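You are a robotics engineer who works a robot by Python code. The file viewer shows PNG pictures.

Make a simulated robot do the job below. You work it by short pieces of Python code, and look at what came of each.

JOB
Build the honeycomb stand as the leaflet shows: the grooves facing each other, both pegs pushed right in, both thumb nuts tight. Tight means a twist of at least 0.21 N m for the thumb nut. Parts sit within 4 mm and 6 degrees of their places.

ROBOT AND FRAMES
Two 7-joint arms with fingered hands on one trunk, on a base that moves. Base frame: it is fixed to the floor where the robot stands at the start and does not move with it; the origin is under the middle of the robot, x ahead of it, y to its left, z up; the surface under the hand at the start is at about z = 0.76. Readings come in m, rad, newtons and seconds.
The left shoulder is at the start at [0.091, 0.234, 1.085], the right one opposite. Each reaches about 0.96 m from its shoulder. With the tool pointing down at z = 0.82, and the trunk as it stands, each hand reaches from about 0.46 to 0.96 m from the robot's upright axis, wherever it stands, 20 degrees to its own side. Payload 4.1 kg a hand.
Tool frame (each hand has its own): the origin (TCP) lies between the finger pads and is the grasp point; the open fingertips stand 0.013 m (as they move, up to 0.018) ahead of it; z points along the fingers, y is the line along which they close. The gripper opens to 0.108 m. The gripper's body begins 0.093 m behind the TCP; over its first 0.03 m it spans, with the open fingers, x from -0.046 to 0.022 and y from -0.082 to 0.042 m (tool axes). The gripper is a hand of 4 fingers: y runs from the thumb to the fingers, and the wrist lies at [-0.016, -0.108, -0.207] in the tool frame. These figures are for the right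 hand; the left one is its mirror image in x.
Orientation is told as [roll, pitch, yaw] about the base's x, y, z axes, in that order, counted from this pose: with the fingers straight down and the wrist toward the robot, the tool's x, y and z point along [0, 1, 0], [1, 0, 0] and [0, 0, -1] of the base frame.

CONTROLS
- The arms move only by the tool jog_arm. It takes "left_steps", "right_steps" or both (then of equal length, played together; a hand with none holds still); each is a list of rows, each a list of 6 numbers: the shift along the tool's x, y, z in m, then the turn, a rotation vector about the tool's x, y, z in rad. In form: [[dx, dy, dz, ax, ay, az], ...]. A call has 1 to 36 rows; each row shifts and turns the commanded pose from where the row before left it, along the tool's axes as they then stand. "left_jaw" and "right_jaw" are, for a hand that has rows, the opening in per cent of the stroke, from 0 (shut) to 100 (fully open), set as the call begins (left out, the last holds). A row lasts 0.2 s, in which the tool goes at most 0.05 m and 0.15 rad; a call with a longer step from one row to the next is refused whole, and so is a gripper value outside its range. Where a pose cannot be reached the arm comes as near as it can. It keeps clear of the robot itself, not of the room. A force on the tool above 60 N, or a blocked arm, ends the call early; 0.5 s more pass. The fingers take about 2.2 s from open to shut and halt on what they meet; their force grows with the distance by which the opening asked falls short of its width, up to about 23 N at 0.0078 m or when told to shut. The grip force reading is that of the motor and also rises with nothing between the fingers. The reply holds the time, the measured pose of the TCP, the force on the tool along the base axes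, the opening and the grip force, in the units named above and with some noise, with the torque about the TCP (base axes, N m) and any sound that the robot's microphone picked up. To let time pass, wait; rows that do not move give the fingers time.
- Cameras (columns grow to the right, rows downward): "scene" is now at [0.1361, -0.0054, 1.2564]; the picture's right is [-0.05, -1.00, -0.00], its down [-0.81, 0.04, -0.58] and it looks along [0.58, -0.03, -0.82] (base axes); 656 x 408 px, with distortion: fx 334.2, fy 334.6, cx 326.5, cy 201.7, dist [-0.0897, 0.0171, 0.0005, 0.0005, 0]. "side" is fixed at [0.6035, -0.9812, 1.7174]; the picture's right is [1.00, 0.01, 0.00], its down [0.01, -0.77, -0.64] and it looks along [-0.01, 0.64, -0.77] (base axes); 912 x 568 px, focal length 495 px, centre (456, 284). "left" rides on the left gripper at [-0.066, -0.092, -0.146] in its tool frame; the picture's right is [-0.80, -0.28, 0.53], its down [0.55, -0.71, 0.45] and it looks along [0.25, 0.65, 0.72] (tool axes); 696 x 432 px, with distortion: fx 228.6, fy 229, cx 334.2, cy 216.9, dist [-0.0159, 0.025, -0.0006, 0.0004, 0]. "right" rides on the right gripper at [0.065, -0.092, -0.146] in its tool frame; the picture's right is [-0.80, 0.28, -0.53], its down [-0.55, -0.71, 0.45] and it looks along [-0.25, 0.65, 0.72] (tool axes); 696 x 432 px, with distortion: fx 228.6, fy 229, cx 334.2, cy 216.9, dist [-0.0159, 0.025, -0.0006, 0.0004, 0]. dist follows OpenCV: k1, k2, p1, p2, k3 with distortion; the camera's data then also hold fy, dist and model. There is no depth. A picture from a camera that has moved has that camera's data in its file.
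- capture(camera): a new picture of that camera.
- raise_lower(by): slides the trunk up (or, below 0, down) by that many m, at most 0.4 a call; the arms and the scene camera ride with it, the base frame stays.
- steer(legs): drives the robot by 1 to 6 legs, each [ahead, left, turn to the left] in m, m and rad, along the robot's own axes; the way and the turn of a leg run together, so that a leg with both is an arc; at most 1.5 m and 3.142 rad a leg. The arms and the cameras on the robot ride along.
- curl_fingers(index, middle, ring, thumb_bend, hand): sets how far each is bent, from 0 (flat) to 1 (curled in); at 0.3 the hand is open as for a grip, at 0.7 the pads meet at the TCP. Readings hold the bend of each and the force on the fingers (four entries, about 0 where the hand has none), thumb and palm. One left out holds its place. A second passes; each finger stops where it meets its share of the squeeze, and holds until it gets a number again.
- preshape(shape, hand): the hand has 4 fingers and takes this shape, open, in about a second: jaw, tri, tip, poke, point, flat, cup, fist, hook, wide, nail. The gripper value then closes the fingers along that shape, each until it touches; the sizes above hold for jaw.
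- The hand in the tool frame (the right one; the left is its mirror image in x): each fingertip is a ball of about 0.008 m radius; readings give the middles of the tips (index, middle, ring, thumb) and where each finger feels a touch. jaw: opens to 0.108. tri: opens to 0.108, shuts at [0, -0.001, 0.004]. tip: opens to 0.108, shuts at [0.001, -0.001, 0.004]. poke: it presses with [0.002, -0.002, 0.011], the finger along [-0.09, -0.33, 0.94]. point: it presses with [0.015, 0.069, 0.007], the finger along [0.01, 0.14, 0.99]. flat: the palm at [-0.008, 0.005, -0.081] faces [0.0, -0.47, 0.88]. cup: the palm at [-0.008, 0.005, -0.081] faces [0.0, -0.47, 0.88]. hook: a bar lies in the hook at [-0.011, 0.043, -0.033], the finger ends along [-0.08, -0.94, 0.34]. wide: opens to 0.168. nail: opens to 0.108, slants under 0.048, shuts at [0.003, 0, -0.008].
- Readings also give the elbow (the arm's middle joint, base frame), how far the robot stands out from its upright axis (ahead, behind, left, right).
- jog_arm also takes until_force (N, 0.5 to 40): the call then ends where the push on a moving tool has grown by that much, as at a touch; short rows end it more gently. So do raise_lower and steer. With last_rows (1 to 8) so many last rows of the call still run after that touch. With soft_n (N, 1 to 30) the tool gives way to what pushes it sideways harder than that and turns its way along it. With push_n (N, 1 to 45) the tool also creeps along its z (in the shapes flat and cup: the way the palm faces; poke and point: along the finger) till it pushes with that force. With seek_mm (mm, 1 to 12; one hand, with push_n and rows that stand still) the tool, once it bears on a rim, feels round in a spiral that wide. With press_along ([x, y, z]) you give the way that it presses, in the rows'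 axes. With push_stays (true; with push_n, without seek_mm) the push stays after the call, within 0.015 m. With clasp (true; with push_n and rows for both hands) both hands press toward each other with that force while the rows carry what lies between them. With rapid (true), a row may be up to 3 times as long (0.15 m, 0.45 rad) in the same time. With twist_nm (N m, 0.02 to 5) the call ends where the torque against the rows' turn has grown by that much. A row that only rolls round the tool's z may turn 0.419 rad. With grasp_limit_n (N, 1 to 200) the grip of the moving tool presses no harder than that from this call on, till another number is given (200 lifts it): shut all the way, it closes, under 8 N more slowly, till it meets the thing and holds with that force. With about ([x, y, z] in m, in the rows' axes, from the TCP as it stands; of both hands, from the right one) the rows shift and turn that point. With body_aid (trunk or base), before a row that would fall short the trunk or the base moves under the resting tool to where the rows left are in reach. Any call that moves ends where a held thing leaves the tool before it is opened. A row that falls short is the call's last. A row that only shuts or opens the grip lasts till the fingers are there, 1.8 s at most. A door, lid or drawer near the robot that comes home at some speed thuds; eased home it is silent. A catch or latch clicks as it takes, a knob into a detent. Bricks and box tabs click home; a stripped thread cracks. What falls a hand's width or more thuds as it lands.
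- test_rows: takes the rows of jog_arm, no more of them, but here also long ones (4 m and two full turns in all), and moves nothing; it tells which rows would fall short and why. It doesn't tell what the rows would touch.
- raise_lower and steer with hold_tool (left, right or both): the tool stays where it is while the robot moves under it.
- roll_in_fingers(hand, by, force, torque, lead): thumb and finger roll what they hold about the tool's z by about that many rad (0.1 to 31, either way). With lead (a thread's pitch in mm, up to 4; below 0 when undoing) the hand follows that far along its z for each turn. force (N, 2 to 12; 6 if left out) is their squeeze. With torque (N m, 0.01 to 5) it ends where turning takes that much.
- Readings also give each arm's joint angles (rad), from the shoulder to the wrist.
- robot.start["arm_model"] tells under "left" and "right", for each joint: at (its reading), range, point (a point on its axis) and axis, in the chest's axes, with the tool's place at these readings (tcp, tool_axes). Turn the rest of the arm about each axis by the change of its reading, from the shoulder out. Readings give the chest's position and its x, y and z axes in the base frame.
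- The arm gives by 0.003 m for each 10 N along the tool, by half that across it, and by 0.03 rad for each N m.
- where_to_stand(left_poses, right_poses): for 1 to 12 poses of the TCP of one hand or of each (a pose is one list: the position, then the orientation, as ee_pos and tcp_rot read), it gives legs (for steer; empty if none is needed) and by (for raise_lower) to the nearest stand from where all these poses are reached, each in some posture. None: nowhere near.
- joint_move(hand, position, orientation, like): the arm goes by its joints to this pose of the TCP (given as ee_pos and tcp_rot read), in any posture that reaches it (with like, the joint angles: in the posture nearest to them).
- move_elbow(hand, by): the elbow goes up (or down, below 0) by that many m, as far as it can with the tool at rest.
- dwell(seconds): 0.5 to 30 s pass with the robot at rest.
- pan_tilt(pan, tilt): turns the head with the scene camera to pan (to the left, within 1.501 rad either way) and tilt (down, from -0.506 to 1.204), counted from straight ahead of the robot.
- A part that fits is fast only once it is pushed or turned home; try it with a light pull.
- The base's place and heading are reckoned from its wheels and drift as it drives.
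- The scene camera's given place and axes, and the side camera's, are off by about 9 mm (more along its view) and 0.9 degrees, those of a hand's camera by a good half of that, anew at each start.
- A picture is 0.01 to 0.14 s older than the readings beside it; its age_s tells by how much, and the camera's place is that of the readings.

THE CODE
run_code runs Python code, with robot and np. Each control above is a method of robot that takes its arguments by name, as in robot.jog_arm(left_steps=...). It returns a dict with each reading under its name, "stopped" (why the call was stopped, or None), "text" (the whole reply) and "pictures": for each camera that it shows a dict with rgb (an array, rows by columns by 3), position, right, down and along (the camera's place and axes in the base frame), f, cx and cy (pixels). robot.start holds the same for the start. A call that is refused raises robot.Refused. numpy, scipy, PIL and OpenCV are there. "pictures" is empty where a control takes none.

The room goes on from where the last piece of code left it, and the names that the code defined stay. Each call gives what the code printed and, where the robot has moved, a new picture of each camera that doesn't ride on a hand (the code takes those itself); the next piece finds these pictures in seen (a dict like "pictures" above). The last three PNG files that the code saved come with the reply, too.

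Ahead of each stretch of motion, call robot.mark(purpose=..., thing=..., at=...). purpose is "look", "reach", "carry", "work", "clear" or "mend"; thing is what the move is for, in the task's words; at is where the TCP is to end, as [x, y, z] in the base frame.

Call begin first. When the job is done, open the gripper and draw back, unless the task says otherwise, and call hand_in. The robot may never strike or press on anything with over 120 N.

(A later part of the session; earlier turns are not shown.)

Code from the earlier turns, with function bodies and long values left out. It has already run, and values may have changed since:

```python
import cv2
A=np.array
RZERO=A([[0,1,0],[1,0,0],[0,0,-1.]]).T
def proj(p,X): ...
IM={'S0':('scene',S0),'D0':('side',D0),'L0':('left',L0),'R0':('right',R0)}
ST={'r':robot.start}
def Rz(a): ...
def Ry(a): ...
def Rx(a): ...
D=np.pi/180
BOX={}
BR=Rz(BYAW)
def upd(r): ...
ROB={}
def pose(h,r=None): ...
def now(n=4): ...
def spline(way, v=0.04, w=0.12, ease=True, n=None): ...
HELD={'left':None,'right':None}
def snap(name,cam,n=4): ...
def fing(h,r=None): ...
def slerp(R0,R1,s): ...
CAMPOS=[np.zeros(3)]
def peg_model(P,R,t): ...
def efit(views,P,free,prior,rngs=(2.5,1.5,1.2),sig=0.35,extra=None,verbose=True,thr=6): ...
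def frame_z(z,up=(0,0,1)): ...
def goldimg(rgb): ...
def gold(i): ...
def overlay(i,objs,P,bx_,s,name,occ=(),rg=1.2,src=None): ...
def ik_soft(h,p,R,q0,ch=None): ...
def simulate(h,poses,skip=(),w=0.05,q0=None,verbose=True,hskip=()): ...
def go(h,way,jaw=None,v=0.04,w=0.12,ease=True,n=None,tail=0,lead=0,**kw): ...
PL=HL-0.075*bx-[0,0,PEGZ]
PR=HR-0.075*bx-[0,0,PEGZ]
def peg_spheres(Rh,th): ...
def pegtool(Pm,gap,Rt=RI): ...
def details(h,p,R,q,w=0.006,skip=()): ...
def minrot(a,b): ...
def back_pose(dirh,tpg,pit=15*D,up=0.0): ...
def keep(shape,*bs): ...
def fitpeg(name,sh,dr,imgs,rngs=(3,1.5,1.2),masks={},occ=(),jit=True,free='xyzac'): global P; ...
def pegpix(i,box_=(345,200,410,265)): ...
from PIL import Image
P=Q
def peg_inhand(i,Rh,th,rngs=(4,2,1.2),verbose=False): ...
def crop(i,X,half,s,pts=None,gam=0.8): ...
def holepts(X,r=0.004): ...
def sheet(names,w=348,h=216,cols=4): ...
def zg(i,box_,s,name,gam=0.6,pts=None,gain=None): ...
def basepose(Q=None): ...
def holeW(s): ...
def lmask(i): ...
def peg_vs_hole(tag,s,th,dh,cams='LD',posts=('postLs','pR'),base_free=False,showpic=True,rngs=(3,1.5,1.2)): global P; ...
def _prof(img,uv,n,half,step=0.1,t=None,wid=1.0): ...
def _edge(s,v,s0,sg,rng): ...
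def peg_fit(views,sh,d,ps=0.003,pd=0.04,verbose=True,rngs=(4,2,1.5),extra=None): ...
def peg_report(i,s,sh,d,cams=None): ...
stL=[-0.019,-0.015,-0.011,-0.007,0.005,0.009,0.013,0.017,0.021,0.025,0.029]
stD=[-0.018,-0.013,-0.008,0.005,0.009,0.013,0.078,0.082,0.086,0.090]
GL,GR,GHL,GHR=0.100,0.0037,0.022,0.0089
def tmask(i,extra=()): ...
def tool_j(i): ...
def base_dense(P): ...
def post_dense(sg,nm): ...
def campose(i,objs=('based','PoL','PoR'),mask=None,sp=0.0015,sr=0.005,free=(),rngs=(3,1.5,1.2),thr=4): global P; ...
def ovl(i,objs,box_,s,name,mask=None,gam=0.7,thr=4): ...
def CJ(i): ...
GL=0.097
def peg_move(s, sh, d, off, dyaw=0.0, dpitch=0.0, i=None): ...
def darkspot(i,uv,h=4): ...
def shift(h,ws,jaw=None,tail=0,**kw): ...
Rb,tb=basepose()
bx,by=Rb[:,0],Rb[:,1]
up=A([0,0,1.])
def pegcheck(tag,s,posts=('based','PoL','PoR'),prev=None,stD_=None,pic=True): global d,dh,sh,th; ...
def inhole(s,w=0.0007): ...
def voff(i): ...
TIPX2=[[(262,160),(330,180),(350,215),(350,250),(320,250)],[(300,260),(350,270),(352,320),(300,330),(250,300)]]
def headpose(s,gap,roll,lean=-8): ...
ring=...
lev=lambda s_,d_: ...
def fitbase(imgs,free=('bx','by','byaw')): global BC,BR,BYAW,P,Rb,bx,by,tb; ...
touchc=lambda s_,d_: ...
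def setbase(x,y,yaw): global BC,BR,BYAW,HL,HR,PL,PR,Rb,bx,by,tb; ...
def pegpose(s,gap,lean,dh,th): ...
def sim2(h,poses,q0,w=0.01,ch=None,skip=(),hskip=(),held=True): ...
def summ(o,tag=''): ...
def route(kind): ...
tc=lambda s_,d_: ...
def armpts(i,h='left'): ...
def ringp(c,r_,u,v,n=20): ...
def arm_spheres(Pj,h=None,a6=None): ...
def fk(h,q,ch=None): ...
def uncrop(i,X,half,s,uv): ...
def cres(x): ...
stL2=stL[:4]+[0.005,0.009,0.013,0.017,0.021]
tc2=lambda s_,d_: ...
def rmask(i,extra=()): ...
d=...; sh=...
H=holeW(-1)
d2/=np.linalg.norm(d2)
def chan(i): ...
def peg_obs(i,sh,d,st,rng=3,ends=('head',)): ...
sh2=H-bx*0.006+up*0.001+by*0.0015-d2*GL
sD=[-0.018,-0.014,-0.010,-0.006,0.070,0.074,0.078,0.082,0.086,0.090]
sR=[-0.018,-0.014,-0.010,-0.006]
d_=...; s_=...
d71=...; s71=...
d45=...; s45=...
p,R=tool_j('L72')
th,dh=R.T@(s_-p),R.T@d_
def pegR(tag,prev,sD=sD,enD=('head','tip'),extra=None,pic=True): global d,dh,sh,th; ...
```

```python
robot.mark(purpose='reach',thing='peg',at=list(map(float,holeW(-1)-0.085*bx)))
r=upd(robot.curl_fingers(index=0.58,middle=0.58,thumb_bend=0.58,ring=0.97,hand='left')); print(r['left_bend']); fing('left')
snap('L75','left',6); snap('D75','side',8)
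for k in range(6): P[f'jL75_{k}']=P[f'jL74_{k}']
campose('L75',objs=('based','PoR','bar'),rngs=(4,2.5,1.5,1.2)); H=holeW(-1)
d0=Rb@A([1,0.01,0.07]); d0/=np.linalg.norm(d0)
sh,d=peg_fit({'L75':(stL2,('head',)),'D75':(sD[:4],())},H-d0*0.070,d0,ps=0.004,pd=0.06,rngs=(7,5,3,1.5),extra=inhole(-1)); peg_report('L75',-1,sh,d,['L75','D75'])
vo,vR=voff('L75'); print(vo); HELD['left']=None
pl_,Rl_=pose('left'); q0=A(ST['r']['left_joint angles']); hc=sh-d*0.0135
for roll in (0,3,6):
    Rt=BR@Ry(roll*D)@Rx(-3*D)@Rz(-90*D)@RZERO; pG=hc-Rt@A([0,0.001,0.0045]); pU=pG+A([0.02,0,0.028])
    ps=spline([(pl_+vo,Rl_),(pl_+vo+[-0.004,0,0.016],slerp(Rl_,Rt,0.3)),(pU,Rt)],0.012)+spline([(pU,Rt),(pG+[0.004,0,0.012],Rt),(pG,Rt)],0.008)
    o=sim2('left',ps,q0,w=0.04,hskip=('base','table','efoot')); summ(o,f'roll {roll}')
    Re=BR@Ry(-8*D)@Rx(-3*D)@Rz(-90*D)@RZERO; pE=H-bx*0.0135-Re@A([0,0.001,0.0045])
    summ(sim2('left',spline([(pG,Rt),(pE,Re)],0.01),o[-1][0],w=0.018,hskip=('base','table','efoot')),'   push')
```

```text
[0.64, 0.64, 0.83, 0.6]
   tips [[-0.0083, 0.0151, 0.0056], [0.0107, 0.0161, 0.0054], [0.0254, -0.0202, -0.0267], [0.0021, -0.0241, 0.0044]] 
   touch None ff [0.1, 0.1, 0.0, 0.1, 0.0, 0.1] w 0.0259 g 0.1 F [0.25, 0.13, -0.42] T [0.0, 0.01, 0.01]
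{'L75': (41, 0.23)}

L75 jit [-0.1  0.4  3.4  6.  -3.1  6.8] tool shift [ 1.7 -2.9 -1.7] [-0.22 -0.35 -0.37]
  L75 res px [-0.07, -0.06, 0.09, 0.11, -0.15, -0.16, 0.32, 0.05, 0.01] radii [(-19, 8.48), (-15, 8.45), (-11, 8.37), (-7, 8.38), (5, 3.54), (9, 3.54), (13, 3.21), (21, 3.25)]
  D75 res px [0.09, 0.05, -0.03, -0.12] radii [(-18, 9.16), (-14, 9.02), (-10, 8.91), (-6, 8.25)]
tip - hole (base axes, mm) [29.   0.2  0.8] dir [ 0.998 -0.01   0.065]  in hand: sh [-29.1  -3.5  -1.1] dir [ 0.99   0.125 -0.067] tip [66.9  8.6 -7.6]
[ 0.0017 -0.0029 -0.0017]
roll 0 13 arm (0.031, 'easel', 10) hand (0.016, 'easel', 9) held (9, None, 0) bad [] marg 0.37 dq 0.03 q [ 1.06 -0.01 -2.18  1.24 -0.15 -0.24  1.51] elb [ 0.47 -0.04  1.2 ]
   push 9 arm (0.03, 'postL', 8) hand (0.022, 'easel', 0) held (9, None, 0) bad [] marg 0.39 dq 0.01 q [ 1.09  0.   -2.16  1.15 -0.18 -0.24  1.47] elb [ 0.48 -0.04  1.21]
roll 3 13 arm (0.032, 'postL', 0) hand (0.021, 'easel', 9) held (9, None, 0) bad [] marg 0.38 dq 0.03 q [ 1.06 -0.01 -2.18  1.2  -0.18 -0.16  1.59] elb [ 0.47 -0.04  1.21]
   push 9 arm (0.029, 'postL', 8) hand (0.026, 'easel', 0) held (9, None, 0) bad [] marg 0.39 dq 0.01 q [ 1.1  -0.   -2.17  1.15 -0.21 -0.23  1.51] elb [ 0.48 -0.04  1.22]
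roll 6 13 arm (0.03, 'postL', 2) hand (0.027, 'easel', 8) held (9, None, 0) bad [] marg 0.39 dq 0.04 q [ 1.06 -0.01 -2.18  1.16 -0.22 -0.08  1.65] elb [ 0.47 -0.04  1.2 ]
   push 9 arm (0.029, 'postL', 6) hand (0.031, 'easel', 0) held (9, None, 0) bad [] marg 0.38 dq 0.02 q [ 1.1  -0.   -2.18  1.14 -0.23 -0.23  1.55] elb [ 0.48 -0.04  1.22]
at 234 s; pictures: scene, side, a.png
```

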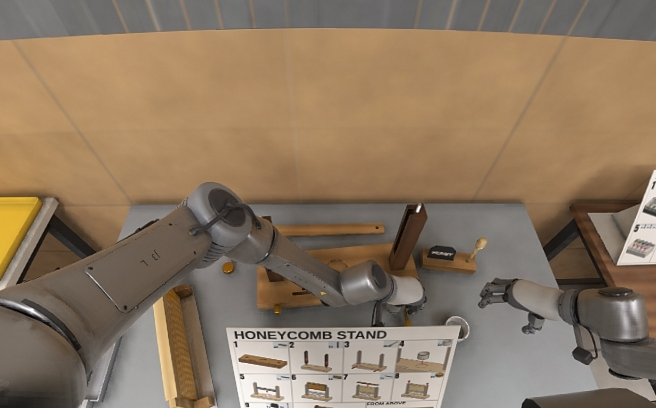

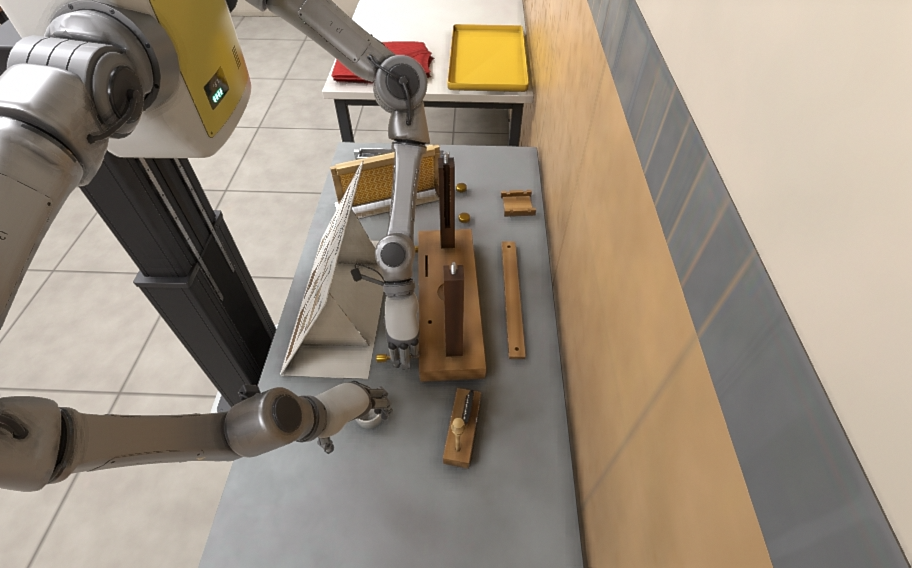

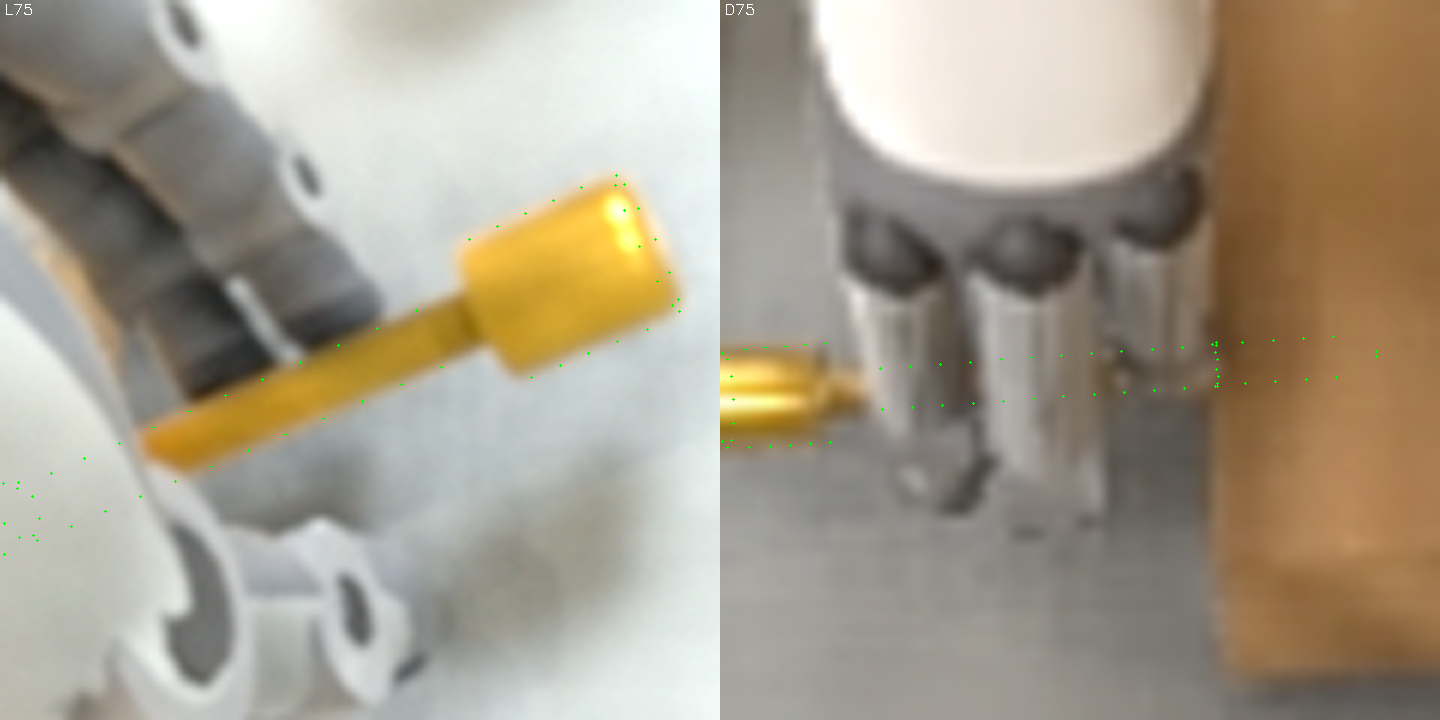

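```python
Rt=BR@Ry(3*D)@Rx(-3*D)@Rz(-90*D)@RZERO; pG=hc-Rt@A([0,0.001,0.0045]); pU=pG+A([0.02,0,0.028])
r=go('left',[(pl_+[-0.004,0,0.016],slerp(Rl_,Rt,0.3)),(pU-vo,vR.T@Rt)],v=0.012,grasp_limit_n=9)
if r['stopped'] is None:
    r=upd(robot.preshape(shape='tip',hand='left'))
    r=go('left',[(pG-vo+[0.004,0,0.012],vR.T@Rt),(pG-vo,vR.T@Rt)],jaw=32,n=8,tail=1); fing('left')
    snap('L76','left',6); snap('D76','side',6); snap('R76','right',4)
    for k in range(6): P[f'jL76_{k}']=P[f'jL75_{k}']
    campose('L76',objs=('based','PoR','bar'),mask=tmask('L76',TIPX2),rngs=(4,2.5,1.5,1.2))
    s_,d_=peg_fit({'L76':(stL[:4],())},sh,d,ps=0.001,pd=0.01,extra=inhole(-1)); peg_report('L76',-1,s_,d_,['L76','D76'])
```

```text
go left 6 rows; stopped None err [ 0.  -0.  -0.6] [-0.3 -0.3 -0.1] F [0.1, -0.6, -0.6] w 0.0373 q [1.162, 0.023, -2.19, 1.271, -0.218, -0.159, 1.696] elb [0.4922, -0.0339, 1.2387]  clr (0.037, 'postL')
  go left 9 rows; stopped None err [-0.2 -0.2  0.2] [-0.3 -0.1 -0.1] F [-0.4, -0.8, -0.4] w 0.0339 q [1.082, -0.002, -2.194, 1.218, -0.237, -0.171, 1.663] elb [0.4739, -0.0335, 1.2113]  clr (0.036, 'easel')
   tips [[0.0, 0.0251, 0.0043], [0.0092, -0.0041, -0.0517], [0.0275, -0.008, -0.059], [0.0015, -0.0247, 0.0028]] 
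   touch None ff [0.0, 0.0, 0.0, 0.0, 0.0, 0.0] w 0.0339 g 0.1 F [-0.4, -0.8, -0.4] T [0.0, -0.04, -0.04]
{'L76': (33, 0.32)}

L76 jit [ 0.5  0.8  5.2  1.6 -0.9  7.1] tool shift [ 1.5 -3.2 -3.9] [ 0.   -0.29 -0.3 ]
  L76 res px [0.05, 0.03, -0.04, -0.03] radii [(-19, 8.53), (-15, 8.51), (-11, 8.47), (-7, 8.27)]
tip - hole (base axes, mm) [29.  -0.1  1.1] dir [ 0.998 -0.014  0.067]  in hand: sh [12.3  2.   3.1] dir [ 0.993  0.02  -0.117] tip [108.6   3.9  -8.3]
at 239 s; pictures: scene, side, a.png
```

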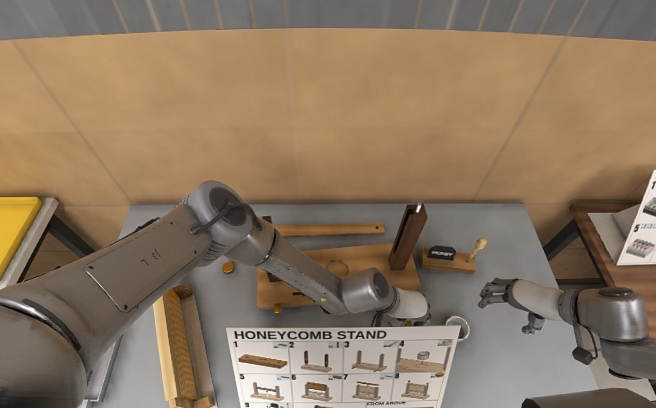

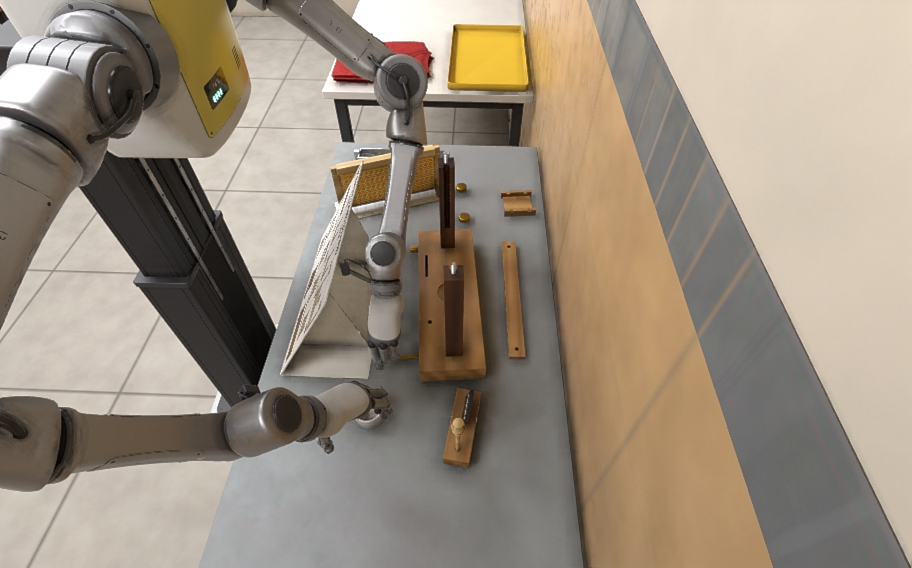

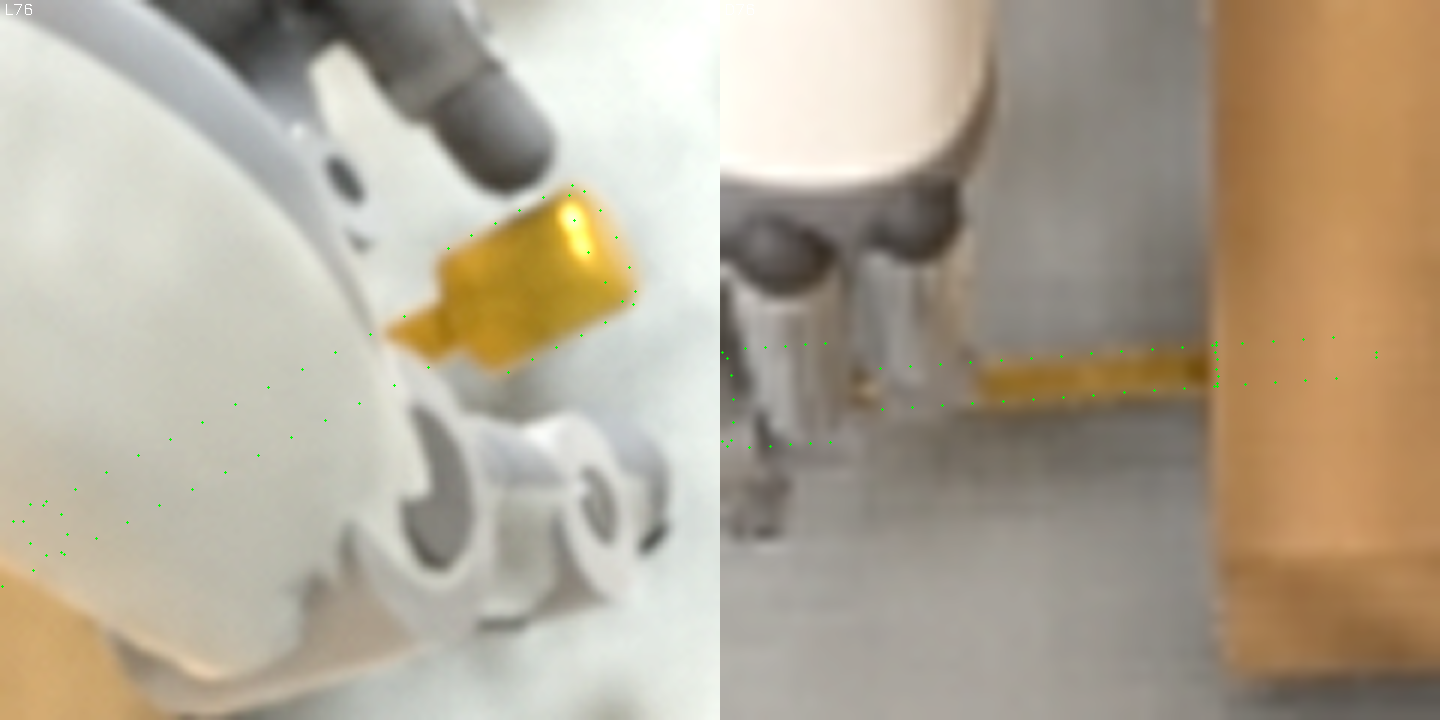

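```python
r=shift('left',[[0,0,0]]*4,jaw=0,grasp_limit_n=9); fing('left')
hp=A([0.0,0.0015,0.0046]); vo=A([0.0012,-0.003,-0.002])
p,R=pose('left'); print(Rb.T@(p+vo+R@hp-H))
def headpose(s,gap,roll,lean=-3):
    Rr=vR.T@BR@Ry(roll*D)@Rx(lean*D)@Rz(-90*D)@RZERO; return holeW(s)-bx*(0.0125+gap)-vo-Rr@hp,Rr
way=[headpose(-1,0.054,1.5),headpose(-1,0.03,-3),headpose(-1,0.002,-8)]
robot.mark(purpose='work',thing='peg',at=list(map(float,way[-1][0])))
r=go('left',way,v=0.005,ease=False,until_force=5,tail=1); fing('left')
p,R=pose('left'); print(Rb.T@(p+vo+R@hp-H))
snap('L77','left',4); snap('D77','side',6); snap('R77','right',4)
Image.fromarray(np.hstack([crop('L77',H,50,5),crop('D77',H,25,10),crop('R77',H,25,10)])).save('a.png')
```

```text
shift left moved [ 0.1 -0.1  0.3] stopped None F [0.17, -0.18, 0.15] T [0.02, 0.0, -0.01] w 0.0105 
   tips [[-0.001, 0.0115, 0.0049], [0.008, -0.0039, -0.0617], [0.0263, -0.0059, -0.0697], [-0.0003, -0.0172, 0.0026]] 
   touch [[0.0002, 0.0068, 0.0056], None, None, [-0.0012, -0.0115, 0.005]] ff [9.1, 0.0, 0.0, 0.1, 8.1, 0.0] w 0.0105 g 8.5 F [0.17, -0.18, 0.15] T [0.02, 0.0, -0.01]
[-0.0819  0.0005 -0.0063]
  go left 15 rows; stopped stopped in row 6 (left hand): the force on the tool changed by as much as was asked; the commanded pose now lies on the row's line, as far along as the tool got err [-47.4  -4.4   0.4] [-0.4  8.4  0.2] F [2.0, -3.2, -1.6] w 0.0131 q [1.117, -0.003, -2.204, 1.223, -0.22, -0.197, 1.656] elb [0.4817, -0.0397, 1.2199]  clr (0.036, 'postL')
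   tips [[-0.0019, 0.013, 0.0056], [0.0094, -0.0032, -0.063], [0.0268, -0.0042, -0.0716], [0.0002, -0.0158, 0.0032]] 
   touch [[-0.0012, 0.0076, 0.0055], None, None, [-0.0002, -0.0094, 0.0043]] ff [9.1, 0.0, 0.1, 0.0, 7.0, 0.1] w 0.0131 g 8.7 F [2.0, -3.2, -1.6] T [0.02, -0.01, 0.03]
[-0.0628 -0.0013  0.0003]
at 243 s; pictures: scene, side, a.png
```

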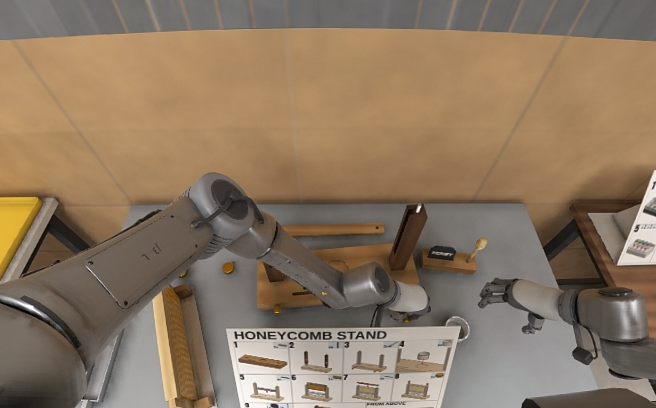

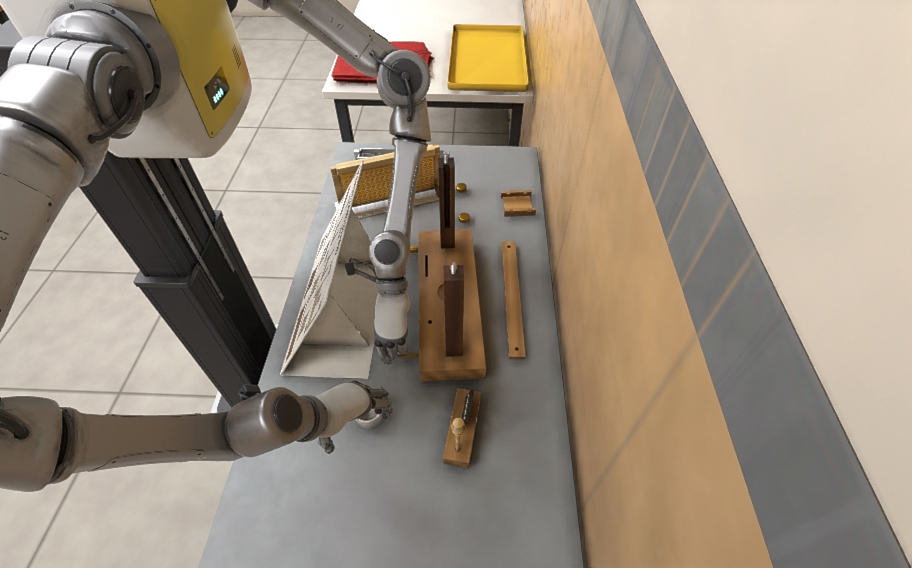

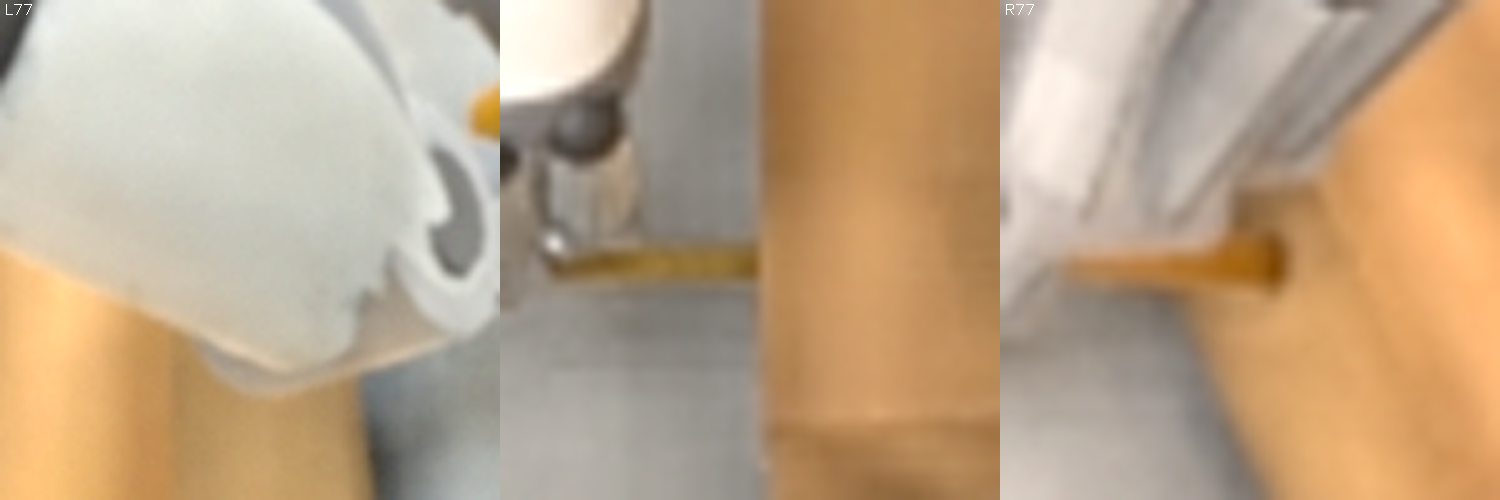

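```python
p,R=pose('left'); cur=p+R@hp
def headrel(adv,dy,dz,roll,lean=-3):
    Rr=vR.T@BR@Ry(roll*D)@Rx(lean*D)@Rz(-90*D)@RZERO; return cur+bx*adv+by*dy+up*dz-Rr@hp,Rr
way=[headrel(0.004,-0.0022,-0.0007,0),headrel(0.025,-0.0022,-0.0007,-4),headrel(0.047,-0.0022,-0.0007,-8)]
r=go('left',way,v=0.005,ease=False,until_force=7,tail=2); fing('left')
p,R=pose('left'); print(Rb.T@(p+vo+R@hp-H))
snap('L78','left',4); snap('D78','side',6); snap('R78','right',4)
Image.fromarray(np.hstack([crop('L78',H,50,5),crop('D78',H,25,10),crop('R78',H,25,10)])).save('a.png')
```

```text
go left 12 rows; stopped None err [-2.4  0.6  1.2] [ 0.2 -0.2 -0.3] F [-2.0, -3.4, 2.7] w 0.0103 q [1.131, -0.01, -2.211, 1.175, -0.246, -0.258, 1.604] elb [0.4811, -0.0417, 1.2261]  clr (0.034, 'postL')
   tips [[-0.0019, 0.013, 0.0056], [0.0088, -0.0023, -0.0647], [0.0268, -0.0042, -0.0716], [0.0002, -0.0158, 0.0032]] 
   touch [[-0.0013, 0.0077, 0.0053], None, None, [0.0, -0.0097, 0.0058]] ff [10.4, 0.1, 0.0, 0.0, 7.9, 0.0] w 0.0103 g 8.9 F [-2.8, -2.65, 2.3] T [-0.03, -0.01, 0.03]
[-0.0181 -0.0028  0.0009]
at 246 s; pictures: scene, side, a.png
```

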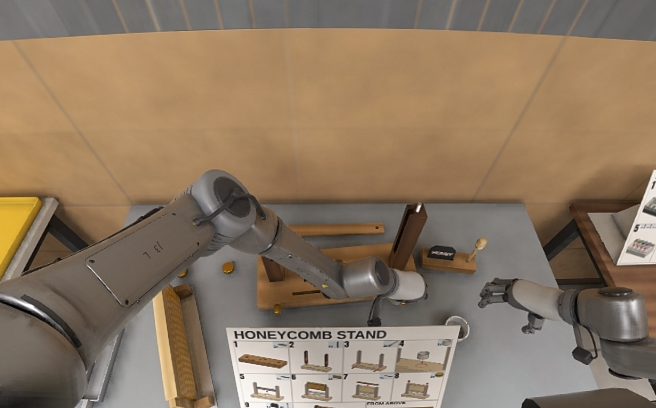

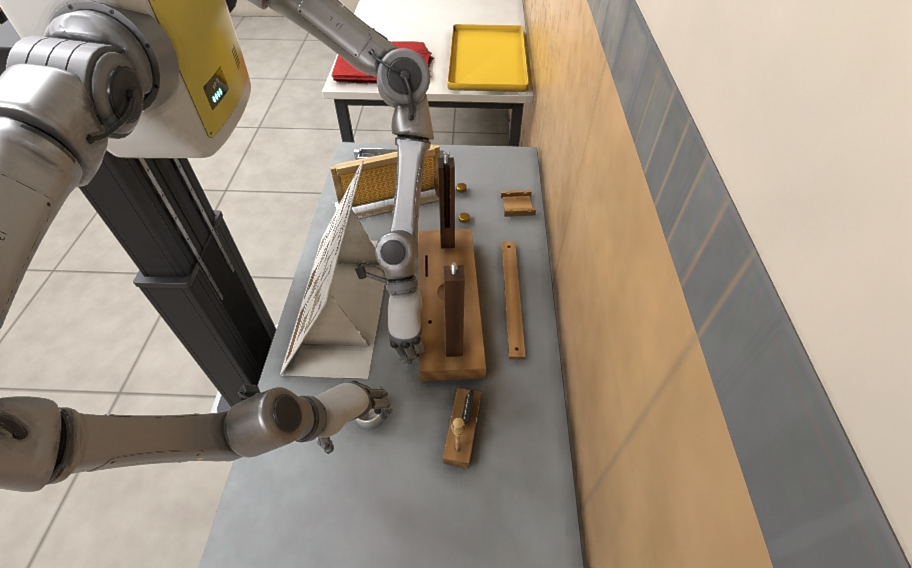

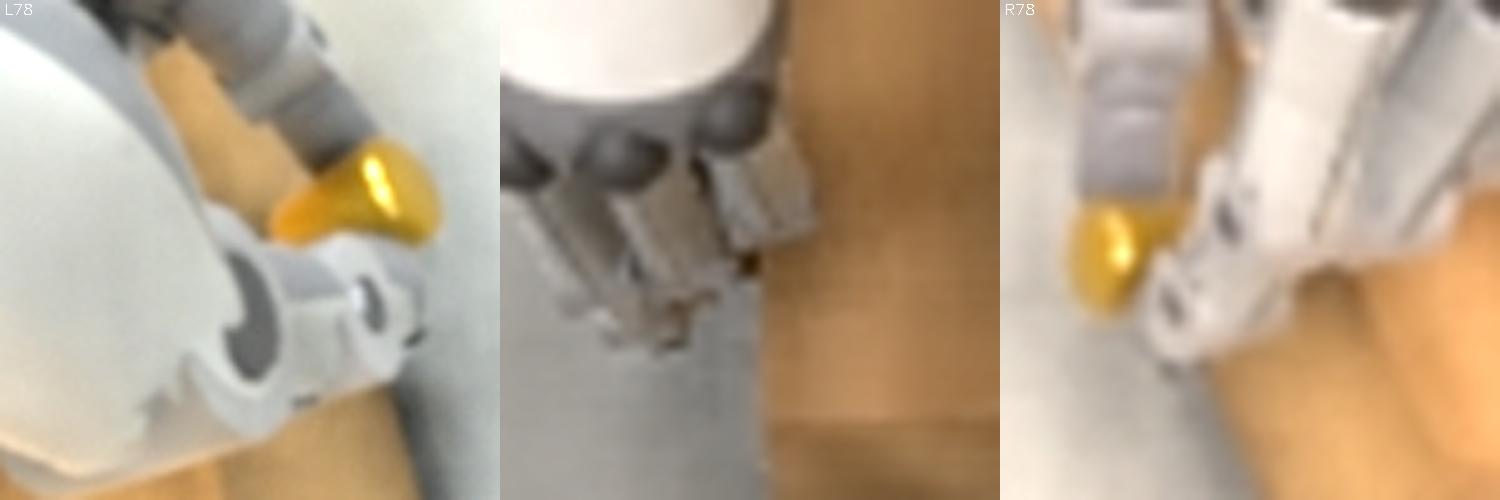

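```python
r=shift('left',[0.001*bx-0.001*by+0.0006*up]+[0.001*bx]*13,until_force=7,tail=2,grasp_limit_n=12); fing('left')
p,R=pose('left'); print(Rb.T@(p+vo+R@hp-H))
snap('L79','left',6); snap('D79','side',6); snap('R79','right',4)
ims=[]
for i,pv in (('L78','L76'),('L79','L76')):
    for k in range(6): P[f'j{i}_{k}']=P[f'j{pv}_{k}']*0.7
    campose(i,objs=('based','PoR','bar'),mask=tmask(i,[[(262,160),(330,190),(350,235),(355,260),(320,270)]]),sp=0.002,sr=0.004,rngs=(5,3,1.5,1.2))
    ims.append(crop(i,H-bx*0.012,30,12,np.r_[ring(0,0.0087),ring(-0.022,0.0087)],gam=0.6))
Image.fromarray(np.hstack(ims)).save('a.png')
print('base shift',fitbase(['D79'])*1e3)
```

```text
shift left moved [ 9.9 -0.9 -1. ] stopped stopped in row 14 (left hand): the force on the tool changed by as much as was asked; the commanded pose now lies on the row's line, as far along as the tool got F [-2.4, -1.7, -0.2] T [0.0, 0.02, 0.01] w 0.0123 
   tips [[-0.0005, 0.0118, 0.0028], [0.0088, -0.0023, -0.0647], [0.0268, -0.0042, -0.0716], [0.0002, -0.0158, 0.0032]] 
   touch [[-0.002, 0.0065, 0.0058], None, None, [-0.0004, -0.0087, 0.0038]] ff [11.1, 0.0, 0.1, 0.1, 10.2, 0.0] w 0.0123 g 12.0 F [-2.4, -1.7, -0.2] T [0.0, 0.02, 0.01]
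[-0.0083 -0.0043 -0.0001]
{'L78': (54, 0.21)}

L78 jit [-1.8 -0.   5.1  4.1 -2.3 -3.1] tool shift [ 3.2 -4.4 -1.7] [-0.31  0.07  0.01]
{'L79': (55, 0.12)}

L79 jit [ 1.  -2.3  2.7 -2.8 -4.5  5.9] tool shift [-0.1 -3.  -0.9] [ 0.11 -0.44 -0.01]
{'D79': (417, 0.1)}
bx=0.5753(0.1) by=-0.2503(0.1) byaw=0.0669(0.3)
base shift [0.1386 0.0358 1.9666]
at 250 s; pictures: scene, side, a.png
```

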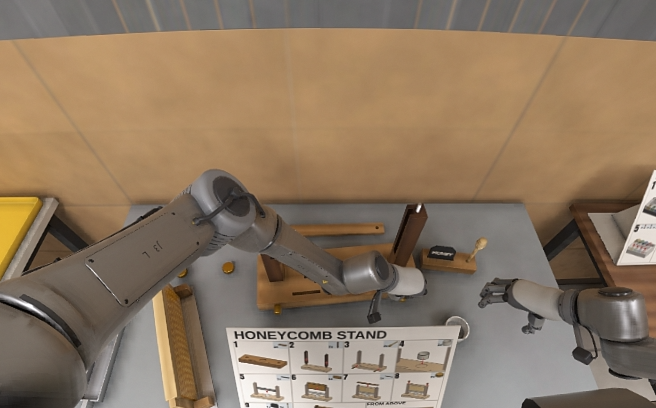

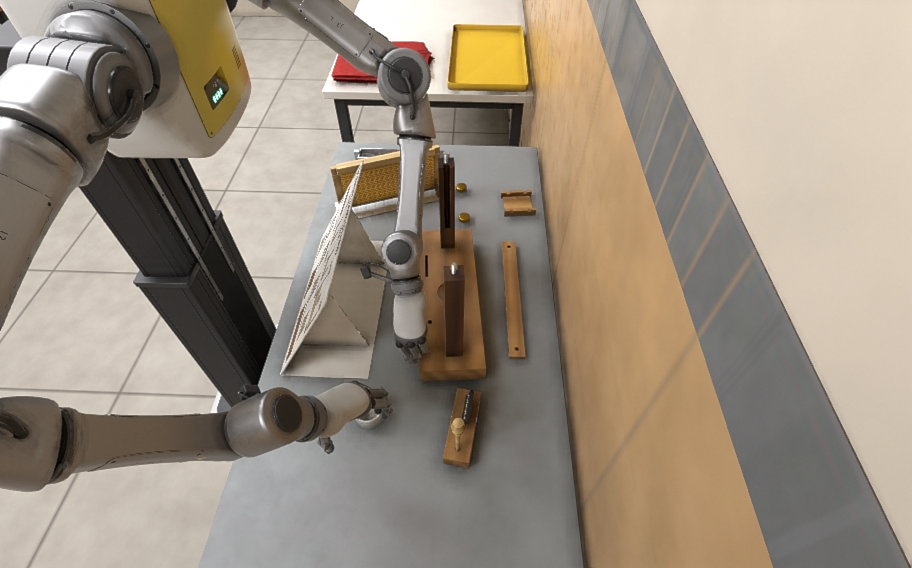

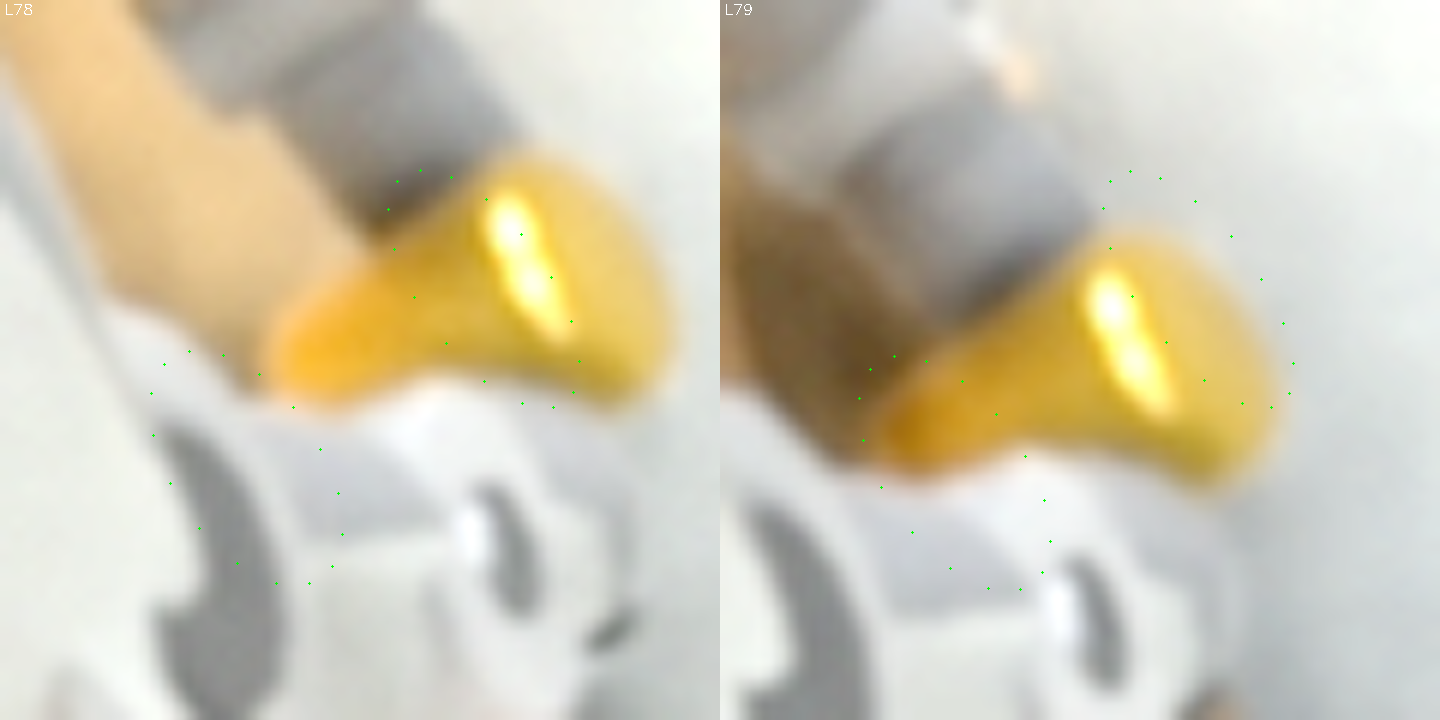

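```python
setbase(0.5754,-0.2503,0.0669); BOX['pegLh']=(PL-bx*0.012,A([0.012,0.009,0.009]),Rb); BOX['pegRh']=(PR-bx*0.012,A([0.012,0.009,0.009]),Rb)
for i in ('R11','R12','R13','R14','R15','R16','L18','L19','L20','L21','L22'):
    h=IM[i][0]; r=ROB[i]; print(i,r['time'],r[h+'_ee_pos'],np.round(A(r[h+'_tcp_rot'])/D),r[h+'_grasp_force'],r[h+'_finger forces'],r.get(h+'_mean force',r[h+'_force']))
def pair(a,b,box_,s):
    x0,y0,x1,y1=box_; g=lambda i:cv2.GaussianBlur(IM[i][1]['rgb'][y0:y1,x0:x1].mean(2).astype(np.float32),(0,0),0.7)
    e=lambda x:np.hypot(cv2.Sobel(np.log(x+10),cv2.CV_32F,1,0),cv2.Sobel(np.log(x+10),cv2.CV_32F,0,1))
    ea,eb=e(g(a)),e(g(b)); im=np.dstack([ea/np.percentile(ea,98),eb/np.percentile(eb,98),eb/np.percentile(eb,98)]); return cv2.resize((np.clip(im,0,1)*255).astype(np.uint8),None,fx=s,fy=s,interpolation=cv2.INTER_CUBIC)
Image.fromarray(np.hstack([pair('R12','R13',(140,50,360,300),3),pair('R13','R15',(140,50,360,300),3)])).save('a.png')
Image.fromarray(np.hstack([pair('L18','L19',(290,30,510,280),3),pair('L19','L20',(290,30,510,280),3)])).save('b.png')
```

```text
R11 39.7 [0.6821, -0.5965, 0.7865] [-22.   0. -15.] 10.1 [5.3, 2.5, 1.8, 0.0, 9.5, 0.0] [-0.08, 0.32, -2.28]
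R12 41.8 [0.6853, -0.5948, 0.798] [-22.   0. -15.] 9.9 [5.4, 2.6, 1.7, 0.1, 9.7, 0.0] [-0.11, 0.14, -2.01]
R13 47.0 [0.6965, -0.5448, 0.9688] [ 3.  3. -7.] 10.1 [5.4, 2.2, 1.7, 0.0, 9.5, 0.1] [0.0, -1.6, -0.6]
R14 50.0 [0.5697, -0.0926, 1.0057] [67. -1.  5.] 10.0 [5.2, 2.2, 1.6, 0.0, 9.0, 0.0] [0.1, -0.1, -2.8]
R15 51.5 [0.5716, -0.0927, 0.97] [68. -1.  6.] 9.7 [5.0, 2.0, 2.0, 0.0, 8.9, 0.1] [0.4, 0.2, -1.2]
R16 56.7 [0.5694, -0.0955, 0.9327] [68. -1.  6.] 9.8 [5.2, 2.3, 1.5, 0.1, 8.9, 0.0] [1.2, 0.3, 1.3]
L18 70.7 [0.6873, 0.1821, 0.7947] [26.  0. -1.] 10.0 [3.7, 3.3, 1.7, 0.0, 8.9, 0.0] [0.12, 0.1, -2.32]
L19 77.5 [0.5928, -0.4052, 1.042] [-63.  -1.   3.] 10.2 [3.7, 3.1, 2.0, 0.1, 8.8, 0.0] [0.4, 0.1, -1.8]
L20 79.4 [0.5915, -0.4059, 0.9828] [-64.  -1.   3.] 10.1 [4.0, 3.4, 1.9, 0.0, 9.5, 0.0] [-0.5, -0.6, -3.0]
L21 80.4 [0.5911, -0.4062, 0.9828] [-64.  -1.   3.] 9.8 [3.8, 3.6, 2.1, 0.0, 9.3, 0.1] [0.1, 0.4, -1.7]
L22 84.8 [0.5918, -0.4058, 0.9375] [-64.  -1.   3.] 10.2 [3.7, 3.3, 2.1, 0.0, 9.1, 0.0] [-1.1, 0.0, -0.5]
at 250 s; pictures: a.png, b.png
```

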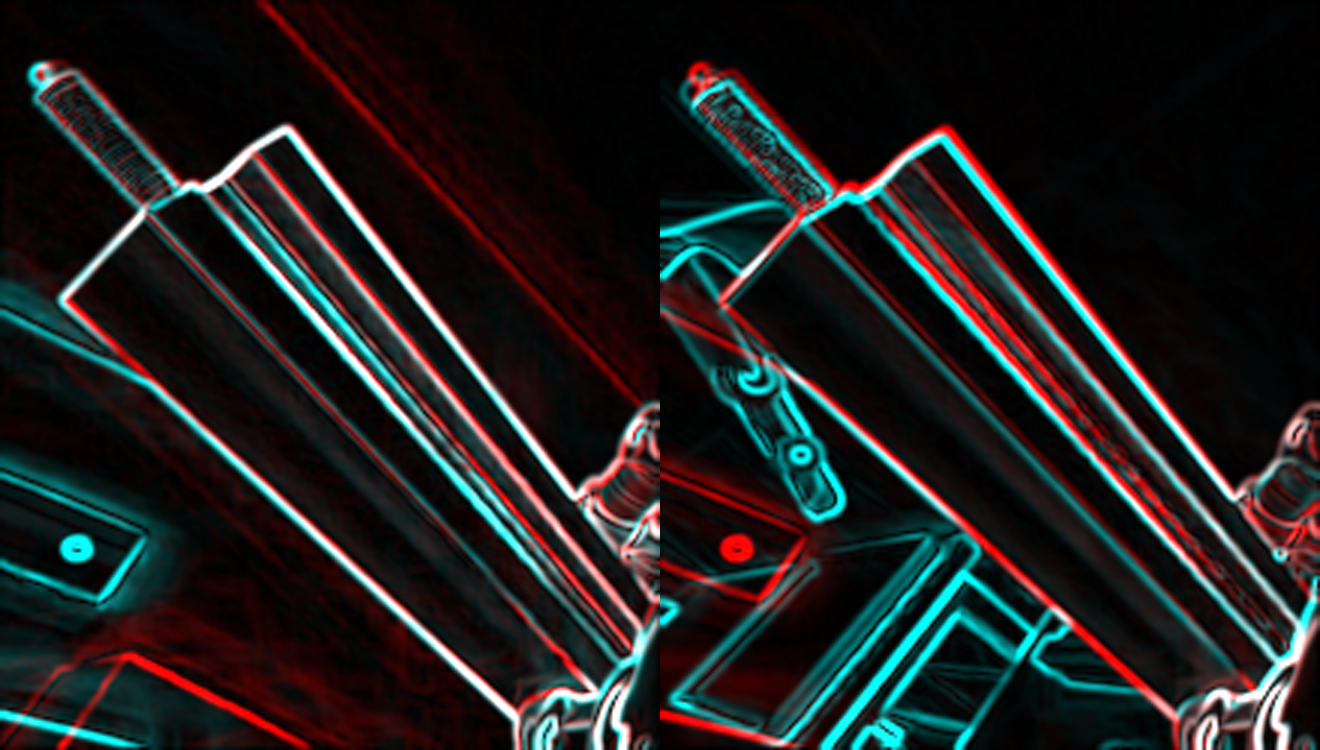

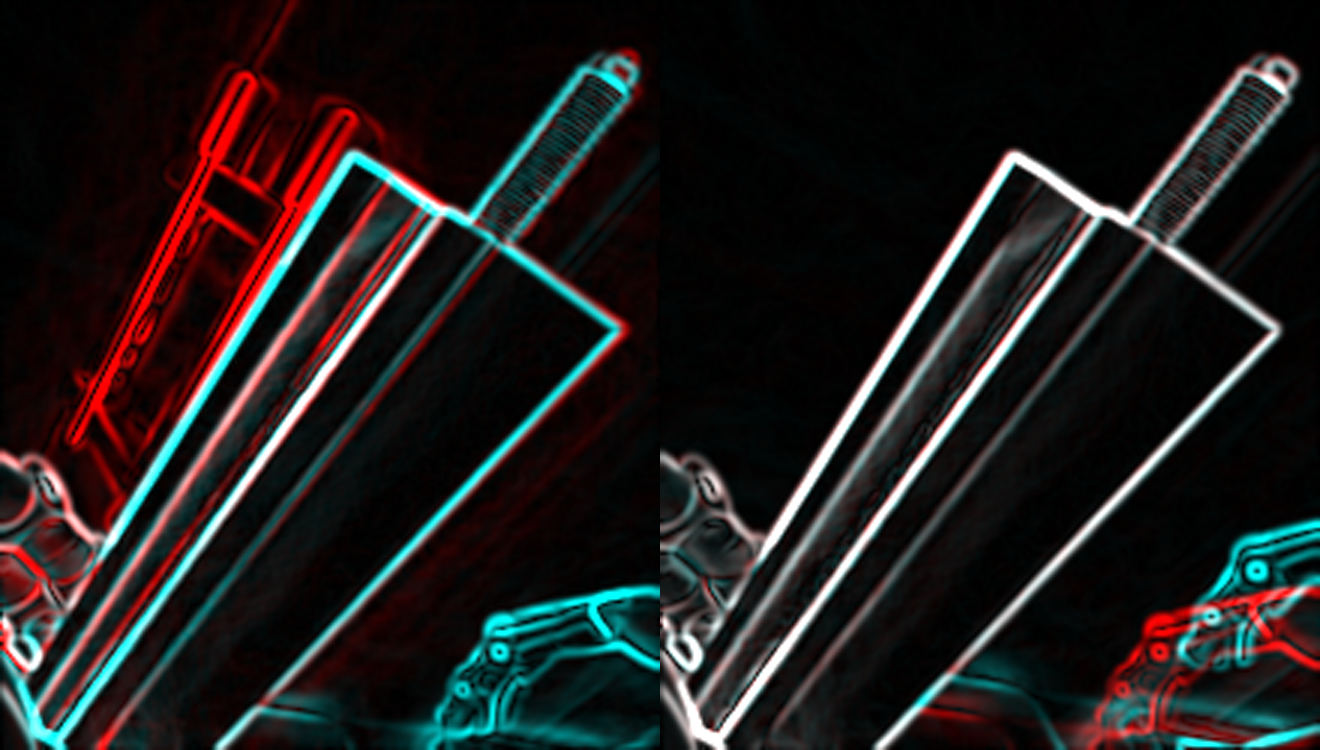

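```python
import inspect
snap(80,'side',3); snap(81,'scene',3); snap(82,'right',3)
from PIL import Image
for i in (80,81,82):
    im=Image.fromarray(np.clip(IM[i][1]['rgb'],0,255).astype(np.uint8))
    s=1.6 if i==80 else 2
    im.resize((int(im.width*s),int(im.height*s)),Image.LANCZOS).save(f'v{i}.png')
```

```text
at 250 s; pictures: v80.png, v81.png, v82.png
```

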